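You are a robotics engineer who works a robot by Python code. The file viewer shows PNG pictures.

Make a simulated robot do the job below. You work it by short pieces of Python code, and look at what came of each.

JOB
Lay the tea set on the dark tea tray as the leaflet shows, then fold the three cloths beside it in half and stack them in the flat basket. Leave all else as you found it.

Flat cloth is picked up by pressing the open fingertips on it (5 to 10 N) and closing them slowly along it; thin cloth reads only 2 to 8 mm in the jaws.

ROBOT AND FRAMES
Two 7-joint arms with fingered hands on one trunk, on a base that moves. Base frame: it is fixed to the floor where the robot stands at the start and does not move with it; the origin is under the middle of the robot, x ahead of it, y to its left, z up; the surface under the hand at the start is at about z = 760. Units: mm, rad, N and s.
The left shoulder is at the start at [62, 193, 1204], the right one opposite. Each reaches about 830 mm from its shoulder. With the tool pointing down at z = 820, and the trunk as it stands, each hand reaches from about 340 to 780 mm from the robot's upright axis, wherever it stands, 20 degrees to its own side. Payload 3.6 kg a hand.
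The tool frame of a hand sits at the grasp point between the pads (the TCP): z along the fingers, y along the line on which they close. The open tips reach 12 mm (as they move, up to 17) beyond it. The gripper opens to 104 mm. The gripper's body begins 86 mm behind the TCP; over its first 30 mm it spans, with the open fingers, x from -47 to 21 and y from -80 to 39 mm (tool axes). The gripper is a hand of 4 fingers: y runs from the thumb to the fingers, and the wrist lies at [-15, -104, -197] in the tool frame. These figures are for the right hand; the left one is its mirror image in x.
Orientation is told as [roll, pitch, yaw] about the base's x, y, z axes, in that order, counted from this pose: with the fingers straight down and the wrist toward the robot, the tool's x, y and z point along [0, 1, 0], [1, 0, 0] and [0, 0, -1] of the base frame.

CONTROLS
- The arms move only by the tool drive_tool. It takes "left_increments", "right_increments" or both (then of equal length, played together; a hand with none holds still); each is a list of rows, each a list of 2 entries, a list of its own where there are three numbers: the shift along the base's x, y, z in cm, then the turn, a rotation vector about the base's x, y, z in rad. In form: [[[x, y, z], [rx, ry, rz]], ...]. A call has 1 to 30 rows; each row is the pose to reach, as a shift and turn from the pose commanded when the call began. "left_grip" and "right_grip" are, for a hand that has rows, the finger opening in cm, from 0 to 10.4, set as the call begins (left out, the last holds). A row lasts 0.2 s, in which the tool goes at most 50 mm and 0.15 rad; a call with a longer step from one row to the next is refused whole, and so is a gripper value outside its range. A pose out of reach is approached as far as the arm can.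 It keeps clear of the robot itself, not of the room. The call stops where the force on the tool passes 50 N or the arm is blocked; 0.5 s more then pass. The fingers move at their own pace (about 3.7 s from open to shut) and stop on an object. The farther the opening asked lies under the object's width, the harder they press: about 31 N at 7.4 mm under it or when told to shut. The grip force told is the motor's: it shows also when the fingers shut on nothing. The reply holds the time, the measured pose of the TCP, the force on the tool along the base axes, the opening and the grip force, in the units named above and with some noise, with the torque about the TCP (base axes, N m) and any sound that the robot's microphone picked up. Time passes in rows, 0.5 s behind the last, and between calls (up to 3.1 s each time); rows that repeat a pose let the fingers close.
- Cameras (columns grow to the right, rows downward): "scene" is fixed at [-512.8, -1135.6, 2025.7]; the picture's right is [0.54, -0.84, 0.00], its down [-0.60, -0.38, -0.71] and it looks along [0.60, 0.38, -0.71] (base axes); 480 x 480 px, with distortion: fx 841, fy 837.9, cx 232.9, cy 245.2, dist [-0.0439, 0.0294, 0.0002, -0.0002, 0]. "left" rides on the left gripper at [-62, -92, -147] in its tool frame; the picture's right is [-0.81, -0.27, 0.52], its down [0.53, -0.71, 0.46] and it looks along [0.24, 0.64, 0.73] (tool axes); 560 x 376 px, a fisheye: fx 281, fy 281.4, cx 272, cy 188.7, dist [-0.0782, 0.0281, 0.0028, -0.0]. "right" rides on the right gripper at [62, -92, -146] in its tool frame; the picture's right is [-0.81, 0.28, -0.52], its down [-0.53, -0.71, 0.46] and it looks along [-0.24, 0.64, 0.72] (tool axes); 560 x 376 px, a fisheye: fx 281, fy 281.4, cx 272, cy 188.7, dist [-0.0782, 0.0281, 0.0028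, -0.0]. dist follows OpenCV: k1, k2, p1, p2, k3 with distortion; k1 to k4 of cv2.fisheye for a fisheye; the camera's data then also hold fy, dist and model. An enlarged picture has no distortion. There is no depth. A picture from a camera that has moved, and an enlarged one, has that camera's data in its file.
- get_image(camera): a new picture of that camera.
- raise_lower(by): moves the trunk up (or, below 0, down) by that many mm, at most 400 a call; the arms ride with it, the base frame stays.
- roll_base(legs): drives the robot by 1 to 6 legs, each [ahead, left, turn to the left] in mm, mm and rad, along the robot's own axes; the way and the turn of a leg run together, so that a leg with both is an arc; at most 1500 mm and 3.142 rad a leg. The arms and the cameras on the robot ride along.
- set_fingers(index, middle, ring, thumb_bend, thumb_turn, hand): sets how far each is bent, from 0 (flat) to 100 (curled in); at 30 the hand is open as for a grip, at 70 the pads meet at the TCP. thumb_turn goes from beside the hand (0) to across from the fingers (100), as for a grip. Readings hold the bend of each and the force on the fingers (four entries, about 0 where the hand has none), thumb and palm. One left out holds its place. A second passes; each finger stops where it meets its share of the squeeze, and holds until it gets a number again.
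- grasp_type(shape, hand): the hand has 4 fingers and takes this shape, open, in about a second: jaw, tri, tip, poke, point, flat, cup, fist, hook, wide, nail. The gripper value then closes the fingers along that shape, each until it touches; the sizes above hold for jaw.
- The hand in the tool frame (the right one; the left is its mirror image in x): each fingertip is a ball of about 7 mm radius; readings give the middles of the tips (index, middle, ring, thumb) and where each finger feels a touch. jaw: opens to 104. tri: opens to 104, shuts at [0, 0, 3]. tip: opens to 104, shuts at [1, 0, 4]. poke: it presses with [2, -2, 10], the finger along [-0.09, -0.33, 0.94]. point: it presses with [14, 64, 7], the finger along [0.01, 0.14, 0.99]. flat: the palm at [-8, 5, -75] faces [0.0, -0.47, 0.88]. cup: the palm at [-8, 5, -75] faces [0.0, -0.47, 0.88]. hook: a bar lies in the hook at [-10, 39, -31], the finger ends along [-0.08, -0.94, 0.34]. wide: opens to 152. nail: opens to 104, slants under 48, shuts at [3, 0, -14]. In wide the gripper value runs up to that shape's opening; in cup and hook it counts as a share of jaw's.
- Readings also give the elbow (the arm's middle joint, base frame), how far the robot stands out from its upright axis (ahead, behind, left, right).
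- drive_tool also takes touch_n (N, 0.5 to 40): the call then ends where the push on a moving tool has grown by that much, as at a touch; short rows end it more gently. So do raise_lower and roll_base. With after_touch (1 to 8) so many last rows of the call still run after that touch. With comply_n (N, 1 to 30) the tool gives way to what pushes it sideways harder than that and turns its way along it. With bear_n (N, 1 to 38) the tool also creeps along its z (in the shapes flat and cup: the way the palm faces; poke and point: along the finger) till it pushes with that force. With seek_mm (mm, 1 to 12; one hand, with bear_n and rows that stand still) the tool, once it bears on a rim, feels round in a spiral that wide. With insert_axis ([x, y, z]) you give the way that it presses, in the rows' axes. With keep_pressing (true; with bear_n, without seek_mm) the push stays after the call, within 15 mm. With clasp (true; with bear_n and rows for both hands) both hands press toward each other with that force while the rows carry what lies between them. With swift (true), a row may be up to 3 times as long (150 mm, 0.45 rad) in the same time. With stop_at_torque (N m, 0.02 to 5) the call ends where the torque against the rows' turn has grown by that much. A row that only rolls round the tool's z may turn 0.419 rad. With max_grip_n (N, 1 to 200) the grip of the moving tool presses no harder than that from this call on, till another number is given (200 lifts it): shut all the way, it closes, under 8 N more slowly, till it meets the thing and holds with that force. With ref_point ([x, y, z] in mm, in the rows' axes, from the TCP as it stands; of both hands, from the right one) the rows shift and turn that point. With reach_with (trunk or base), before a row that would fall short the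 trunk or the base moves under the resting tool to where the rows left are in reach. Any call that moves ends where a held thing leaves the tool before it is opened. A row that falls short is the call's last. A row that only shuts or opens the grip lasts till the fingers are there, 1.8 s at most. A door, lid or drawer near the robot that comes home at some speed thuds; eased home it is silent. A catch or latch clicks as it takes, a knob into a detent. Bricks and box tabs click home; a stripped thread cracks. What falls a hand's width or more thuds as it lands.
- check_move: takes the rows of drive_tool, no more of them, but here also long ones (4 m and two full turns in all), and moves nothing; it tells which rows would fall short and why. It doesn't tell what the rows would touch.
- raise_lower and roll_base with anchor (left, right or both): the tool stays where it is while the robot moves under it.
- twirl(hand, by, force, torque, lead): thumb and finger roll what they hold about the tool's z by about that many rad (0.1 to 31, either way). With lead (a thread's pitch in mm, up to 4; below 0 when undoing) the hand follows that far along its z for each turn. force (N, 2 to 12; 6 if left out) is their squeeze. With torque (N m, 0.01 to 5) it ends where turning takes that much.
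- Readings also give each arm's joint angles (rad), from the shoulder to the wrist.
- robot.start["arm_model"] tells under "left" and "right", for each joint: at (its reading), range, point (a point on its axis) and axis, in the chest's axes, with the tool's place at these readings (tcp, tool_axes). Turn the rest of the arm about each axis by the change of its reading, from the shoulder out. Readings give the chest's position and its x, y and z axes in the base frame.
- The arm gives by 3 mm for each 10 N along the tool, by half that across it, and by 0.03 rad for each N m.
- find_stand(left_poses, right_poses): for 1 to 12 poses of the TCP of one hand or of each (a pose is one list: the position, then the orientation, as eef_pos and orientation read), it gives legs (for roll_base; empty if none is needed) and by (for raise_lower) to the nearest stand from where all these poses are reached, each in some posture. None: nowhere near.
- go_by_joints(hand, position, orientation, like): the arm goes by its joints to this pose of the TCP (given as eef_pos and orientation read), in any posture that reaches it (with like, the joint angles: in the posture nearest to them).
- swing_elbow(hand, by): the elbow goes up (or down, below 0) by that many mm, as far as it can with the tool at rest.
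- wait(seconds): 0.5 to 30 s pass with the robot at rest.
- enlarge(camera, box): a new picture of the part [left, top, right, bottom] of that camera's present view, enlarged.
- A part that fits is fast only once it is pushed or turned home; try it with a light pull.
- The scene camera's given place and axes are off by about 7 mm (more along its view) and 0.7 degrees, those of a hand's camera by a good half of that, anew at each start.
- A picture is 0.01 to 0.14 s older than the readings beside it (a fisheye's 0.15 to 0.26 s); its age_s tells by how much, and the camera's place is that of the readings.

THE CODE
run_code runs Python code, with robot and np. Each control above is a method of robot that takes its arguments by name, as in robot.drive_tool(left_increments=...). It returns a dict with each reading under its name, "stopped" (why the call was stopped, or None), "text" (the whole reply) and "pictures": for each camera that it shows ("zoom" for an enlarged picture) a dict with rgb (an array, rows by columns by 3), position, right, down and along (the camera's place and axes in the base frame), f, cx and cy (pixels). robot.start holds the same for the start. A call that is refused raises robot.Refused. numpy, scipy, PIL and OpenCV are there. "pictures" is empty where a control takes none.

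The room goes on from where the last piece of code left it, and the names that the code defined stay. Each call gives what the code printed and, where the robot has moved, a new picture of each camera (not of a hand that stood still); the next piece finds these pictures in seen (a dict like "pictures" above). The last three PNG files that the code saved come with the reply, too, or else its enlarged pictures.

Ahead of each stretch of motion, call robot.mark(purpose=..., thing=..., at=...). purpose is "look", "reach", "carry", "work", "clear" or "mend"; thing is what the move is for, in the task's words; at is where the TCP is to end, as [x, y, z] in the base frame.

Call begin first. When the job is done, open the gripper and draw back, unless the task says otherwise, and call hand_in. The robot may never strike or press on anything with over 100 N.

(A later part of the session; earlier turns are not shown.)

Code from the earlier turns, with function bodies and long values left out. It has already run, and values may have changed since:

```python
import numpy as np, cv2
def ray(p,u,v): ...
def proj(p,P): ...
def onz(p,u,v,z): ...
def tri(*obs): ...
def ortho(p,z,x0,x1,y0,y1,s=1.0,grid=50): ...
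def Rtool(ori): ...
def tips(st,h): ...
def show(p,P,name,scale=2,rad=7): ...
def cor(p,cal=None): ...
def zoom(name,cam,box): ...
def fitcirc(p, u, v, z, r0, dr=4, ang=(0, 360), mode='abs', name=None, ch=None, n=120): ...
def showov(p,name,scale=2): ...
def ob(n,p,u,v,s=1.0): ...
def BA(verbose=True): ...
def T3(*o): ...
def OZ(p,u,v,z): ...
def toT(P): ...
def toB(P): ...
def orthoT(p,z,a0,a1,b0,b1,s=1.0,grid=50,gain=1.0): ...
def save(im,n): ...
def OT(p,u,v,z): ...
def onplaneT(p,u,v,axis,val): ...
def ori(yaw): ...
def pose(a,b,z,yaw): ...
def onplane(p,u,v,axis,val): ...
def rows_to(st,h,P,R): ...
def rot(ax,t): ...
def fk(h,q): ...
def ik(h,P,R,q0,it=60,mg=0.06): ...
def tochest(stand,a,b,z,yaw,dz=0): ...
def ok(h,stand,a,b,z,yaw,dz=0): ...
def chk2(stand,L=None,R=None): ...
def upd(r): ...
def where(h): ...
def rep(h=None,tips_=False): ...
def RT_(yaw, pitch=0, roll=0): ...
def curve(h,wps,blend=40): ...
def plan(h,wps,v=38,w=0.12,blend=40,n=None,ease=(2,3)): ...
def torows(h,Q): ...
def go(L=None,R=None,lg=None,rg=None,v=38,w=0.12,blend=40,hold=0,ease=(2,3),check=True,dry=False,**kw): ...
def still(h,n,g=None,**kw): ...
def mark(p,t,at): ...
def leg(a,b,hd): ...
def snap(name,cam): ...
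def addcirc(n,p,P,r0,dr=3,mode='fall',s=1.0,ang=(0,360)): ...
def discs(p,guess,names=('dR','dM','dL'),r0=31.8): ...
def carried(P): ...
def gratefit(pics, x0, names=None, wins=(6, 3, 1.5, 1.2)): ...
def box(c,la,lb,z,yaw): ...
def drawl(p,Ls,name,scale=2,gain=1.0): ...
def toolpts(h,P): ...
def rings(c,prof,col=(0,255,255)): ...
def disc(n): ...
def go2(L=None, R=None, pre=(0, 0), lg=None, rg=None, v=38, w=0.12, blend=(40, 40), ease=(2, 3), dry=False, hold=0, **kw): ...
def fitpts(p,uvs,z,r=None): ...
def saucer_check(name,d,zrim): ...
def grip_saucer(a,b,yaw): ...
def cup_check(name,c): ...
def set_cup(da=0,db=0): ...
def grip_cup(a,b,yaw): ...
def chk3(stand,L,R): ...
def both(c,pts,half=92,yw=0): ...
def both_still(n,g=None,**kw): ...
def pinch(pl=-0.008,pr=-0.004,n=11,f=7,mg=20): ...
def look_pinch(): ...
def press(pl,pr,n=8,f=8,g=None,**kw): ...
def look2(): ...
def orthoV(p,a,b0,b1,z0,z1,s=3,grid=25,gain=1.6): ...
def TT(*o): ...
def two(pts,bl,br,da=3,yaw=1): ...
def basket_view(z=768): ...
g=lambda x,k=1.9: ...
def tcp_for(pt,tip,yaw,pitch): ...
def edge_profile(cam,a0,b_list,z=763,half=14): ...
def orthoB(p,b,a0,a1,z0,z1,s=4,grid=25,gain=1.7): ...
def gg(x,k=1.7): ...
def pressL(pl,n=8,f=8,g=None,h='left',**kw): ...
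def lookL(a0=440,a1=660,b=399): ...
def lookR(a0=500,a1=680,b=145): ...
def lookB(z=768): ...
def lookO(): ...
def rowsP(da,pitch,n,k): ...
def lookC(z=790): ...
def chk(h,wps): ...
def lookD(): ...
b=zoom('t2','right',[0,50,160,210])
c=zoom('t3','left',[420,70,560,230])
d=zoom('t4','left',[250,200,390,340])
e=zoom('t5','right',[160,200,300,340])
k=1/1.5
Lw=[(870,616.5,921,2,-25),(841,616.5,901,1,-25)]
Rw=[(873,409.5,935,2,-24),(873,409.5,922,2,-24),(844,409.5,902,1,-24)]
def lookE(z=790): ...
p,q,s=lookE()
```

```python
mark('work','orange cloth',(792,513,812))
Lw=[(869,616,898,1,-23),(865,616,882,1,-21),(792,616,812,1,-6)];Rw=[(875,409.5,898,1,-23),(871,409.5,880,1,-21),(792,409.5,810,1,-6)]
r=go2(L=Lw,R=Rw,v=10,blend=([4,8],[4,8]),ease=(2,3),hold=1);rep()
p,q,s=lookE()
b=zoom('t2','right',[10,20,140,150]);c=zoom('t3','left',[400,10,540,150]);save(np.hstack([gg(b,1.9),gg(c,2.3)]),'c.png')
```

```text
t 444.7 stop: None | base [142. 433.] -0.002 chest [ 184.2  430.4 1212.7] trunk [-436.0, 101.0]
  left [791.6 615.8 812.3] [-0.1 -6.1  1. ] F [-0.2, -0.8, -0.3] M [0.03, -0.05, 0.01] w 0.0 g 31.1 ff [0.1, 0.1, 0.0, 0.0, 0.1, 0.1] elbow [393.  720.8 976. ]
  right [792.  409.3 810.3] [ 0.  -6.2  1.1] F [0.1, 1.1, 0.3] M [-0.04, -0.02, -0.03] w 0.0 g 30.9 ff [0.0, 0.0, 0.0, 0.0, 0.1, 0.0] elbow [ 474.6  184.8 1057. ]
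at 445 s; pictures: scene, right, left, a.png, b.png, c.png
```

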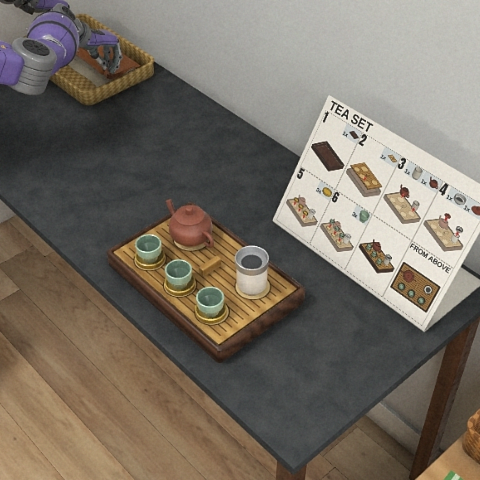

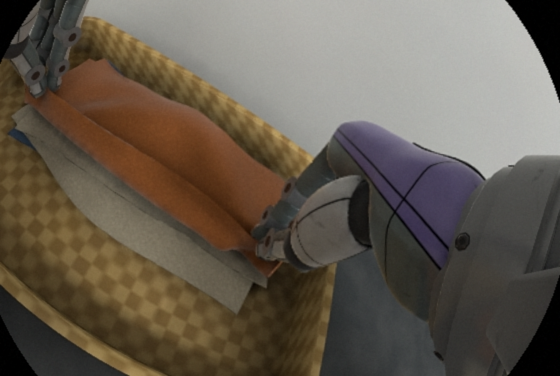

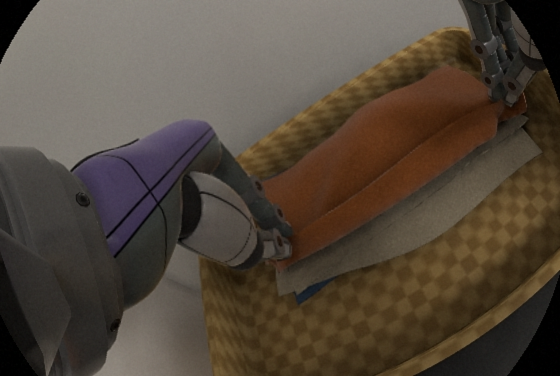

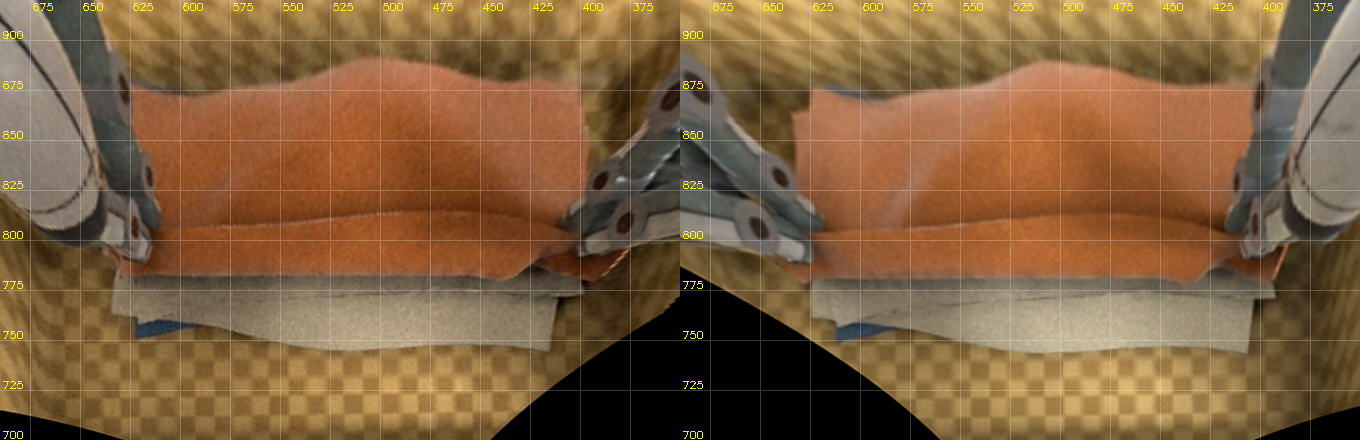

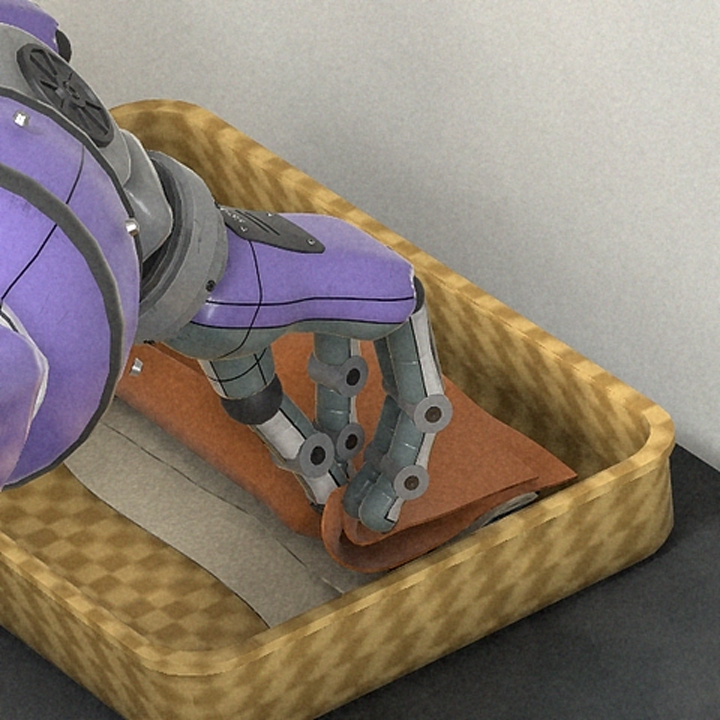

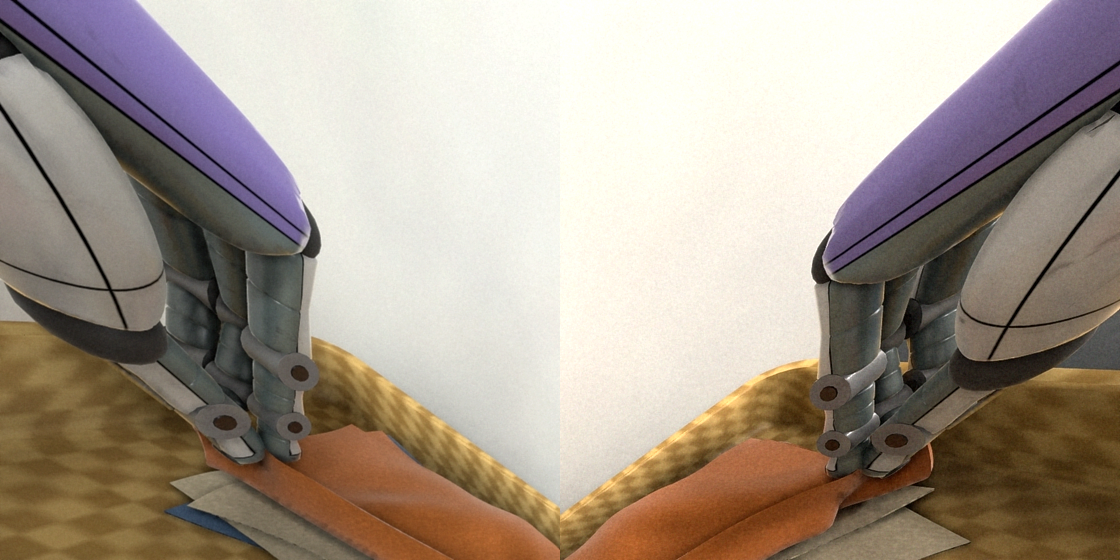

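```python
r=go2(L=[(775,615,799,1,5)],R=[(780,410,798,1,5)],v=6,w=0.06,ease=(1,2));rep()
mark('clear','orange cloth',(740,512,890))
r=go2(L=[(775,615,826,1,4),(740,620,890,1,0)],R=[(780,410,826,1,4),(740,405,890,1,0)],pre=(3,3),lg=30,rg=30,v=13,blend=(14,14),hold=1);rep()
p,q,s=lookE(786)
```

```text
t 446.3 stop: None | base [142. 433.] -0.002 chest [ 184.2  430.4 1212.4] trunk [-436.0, 101.0]
  left [775.3 615.5 798.8] [-0.1  5.4  1.3] F [-0.6, -0.4, 0.3] M [0.01, -0.08, 0.01] w 0.0 g 31.0 ff [0.0, 0.0, 0.1, 0.0, 0.1, 0.1] elbow [412.5 710.7 990. ]
  right [780.3 410.3 798.2] [-0.1  5.1  1. ] F [0.1, 0.2, 1.6] M [-0.03, 0.0, -0.01] w 0.0 g 31.1 ff [0.0, 0.0, 0.1, 0.0, 0.0, 0.1] elbow [ 484.1  206.2 1068. ]
t 450.2 stop: None | base [142. 433.] -0.002 chest [ 183.9  430.5 1213.4] trunk [-436.0, 101.0]
  left [739.6 619.5 890.3] [ 0.  -0.2  0.9] F [-0.3, -0.3, -0.3] M [0.04, -0.08, 0.03] w 30.2 g 0.1 ff [0.0, 0.0, 0.1, 0.0, 0.0, 0.1] elbow [389.4 752.  990. ]
  right [739.2 404.7 889.5] [0.2 0.3 1. ] F [0.2, 0.5, -0.1] M [-0.08, 0.0, -0.05] w 30.2 g 0.0 ff [0.0, 0.0, 0.0, 0.0, 0.0, 0.0] elbow [ 480.3  142.8 1094. ]
at 450 s; pictures: scene, right, left, a.png, b.png
```

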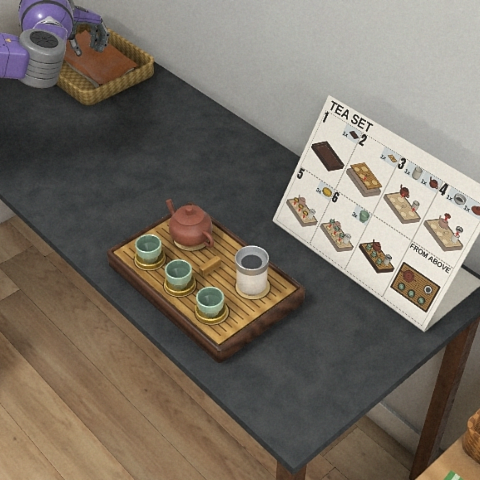

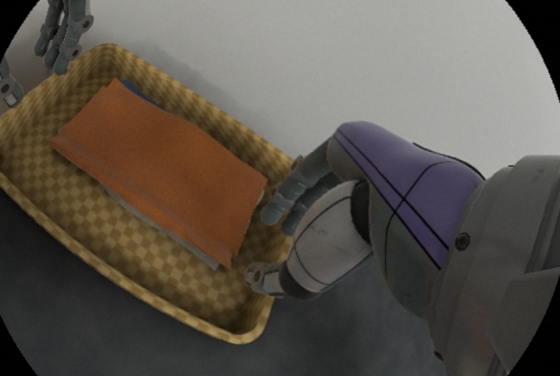

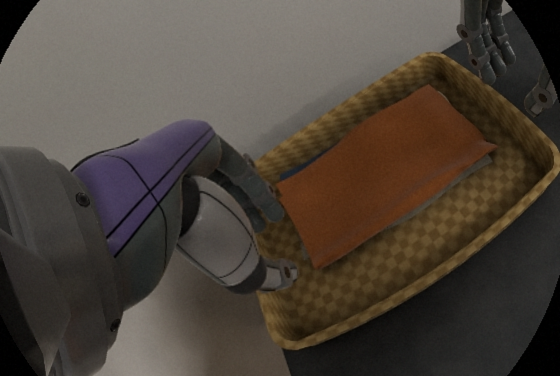

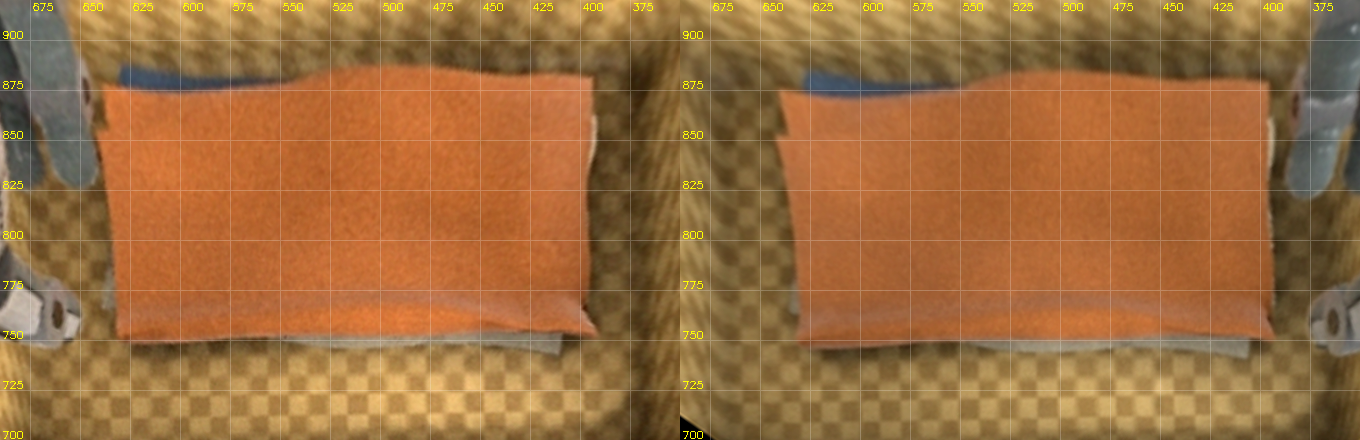

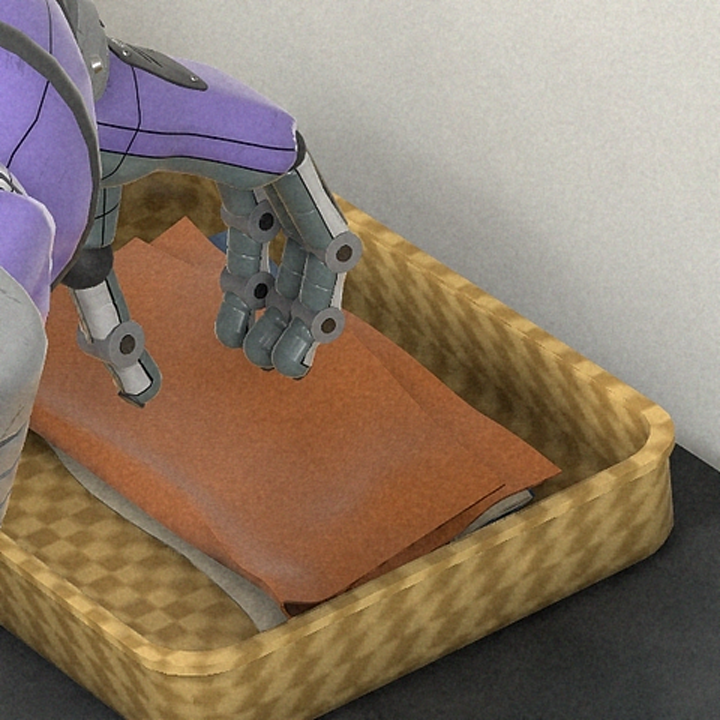

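```python
mark('clear','stack of cloths',(590,460,925))
Lw=[(590,610,925,0,0)];Rw=[(590,310,925,0,0)]
r=go2(L=Lw,R=Rw,lg=100,rg=100,v=16,ease=(2,4));rep()
s=snap('sfull','scene');t=zoom('tea','scene',[95,170,325,370]);l=zoom('leaf','scene',[365,245,465,325]);k_=zoom('bask','scene',[5,0,165,120]);p=snap('lfull','left');q=snap('rfull','right')
save(np.hstack([gg(t,1.25),gg(l,1.1)]),'a.png')
save(np.hstack([cv2.resize(gg(k_,1.5),(520,520)),orthoT(q,786,660,920,330,710,2,25,1.6)]),'b.png')
save(orthoT(s,790,380,680,-520,-100,2,50,1.3),'c.png')
```

```text
t 453.5 stop: None | base [142. 433.] -0.002 chest [ 184.3  430.5 1212.3] trunk [-436.0, 101.0]
  left [590.7 611.  924.8] [0.3 0.  0.3] F [-0.2, -0.4, -0.1] M [0.06, -0.04, 0.03] w 96.0 g 0.1 ff [0.0, 0.0, 0.0, 0.1, 0.0, 0.1] elbow [313.1 798.  968. ]
  right [590.3 310.  924.9] [ 0.  -0.3  0.1] F [0.0, 0.5, 0.6] M [-0.08, 0.04, -0.04] w 97.1 g 0.1 ff [0.1, 0.0, 0.0, 0.0, 0.0, 0.0] elbow [ 404.4   17.5 1109. ]
at 453 s; pictures: scene, right, left, a.png, b.png, c.png
```

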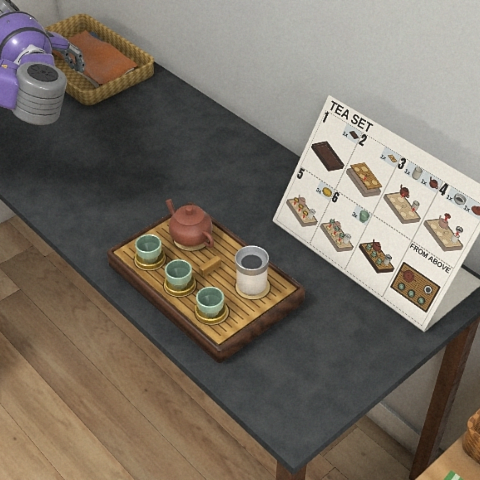

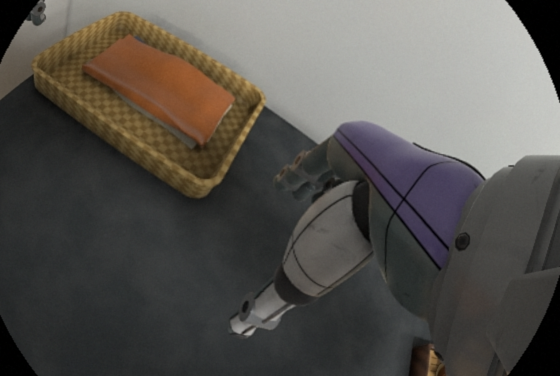

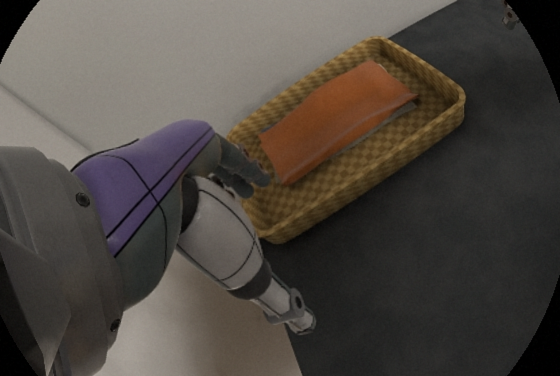

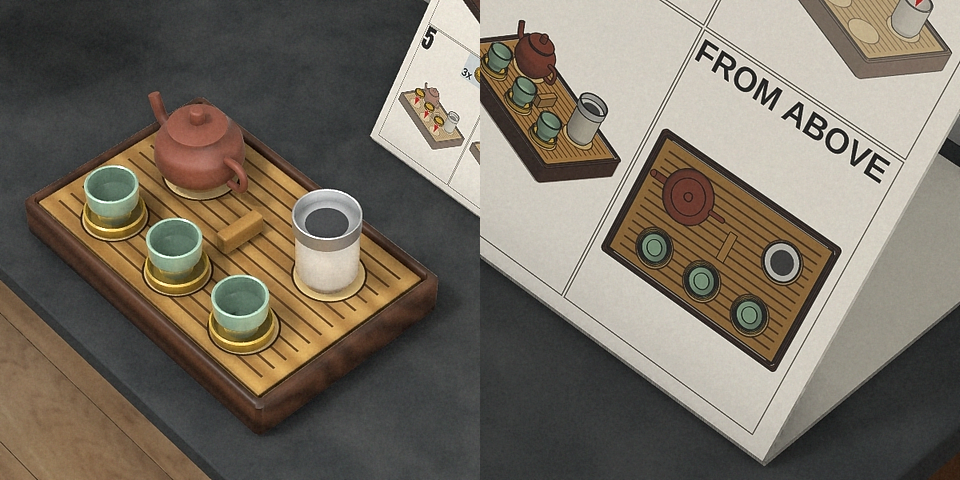

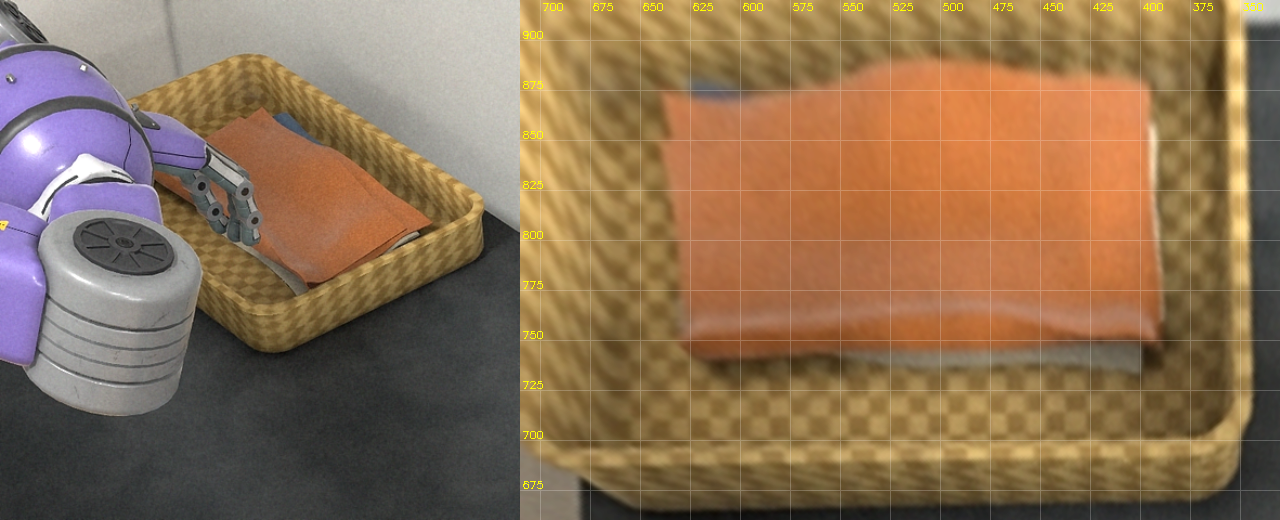

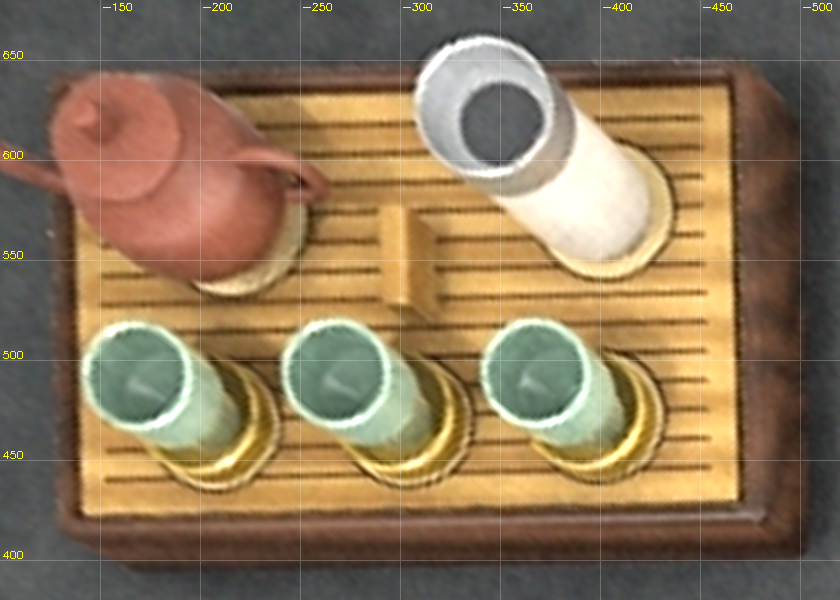

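Request:
hand_in()

```text
Handed in.
```

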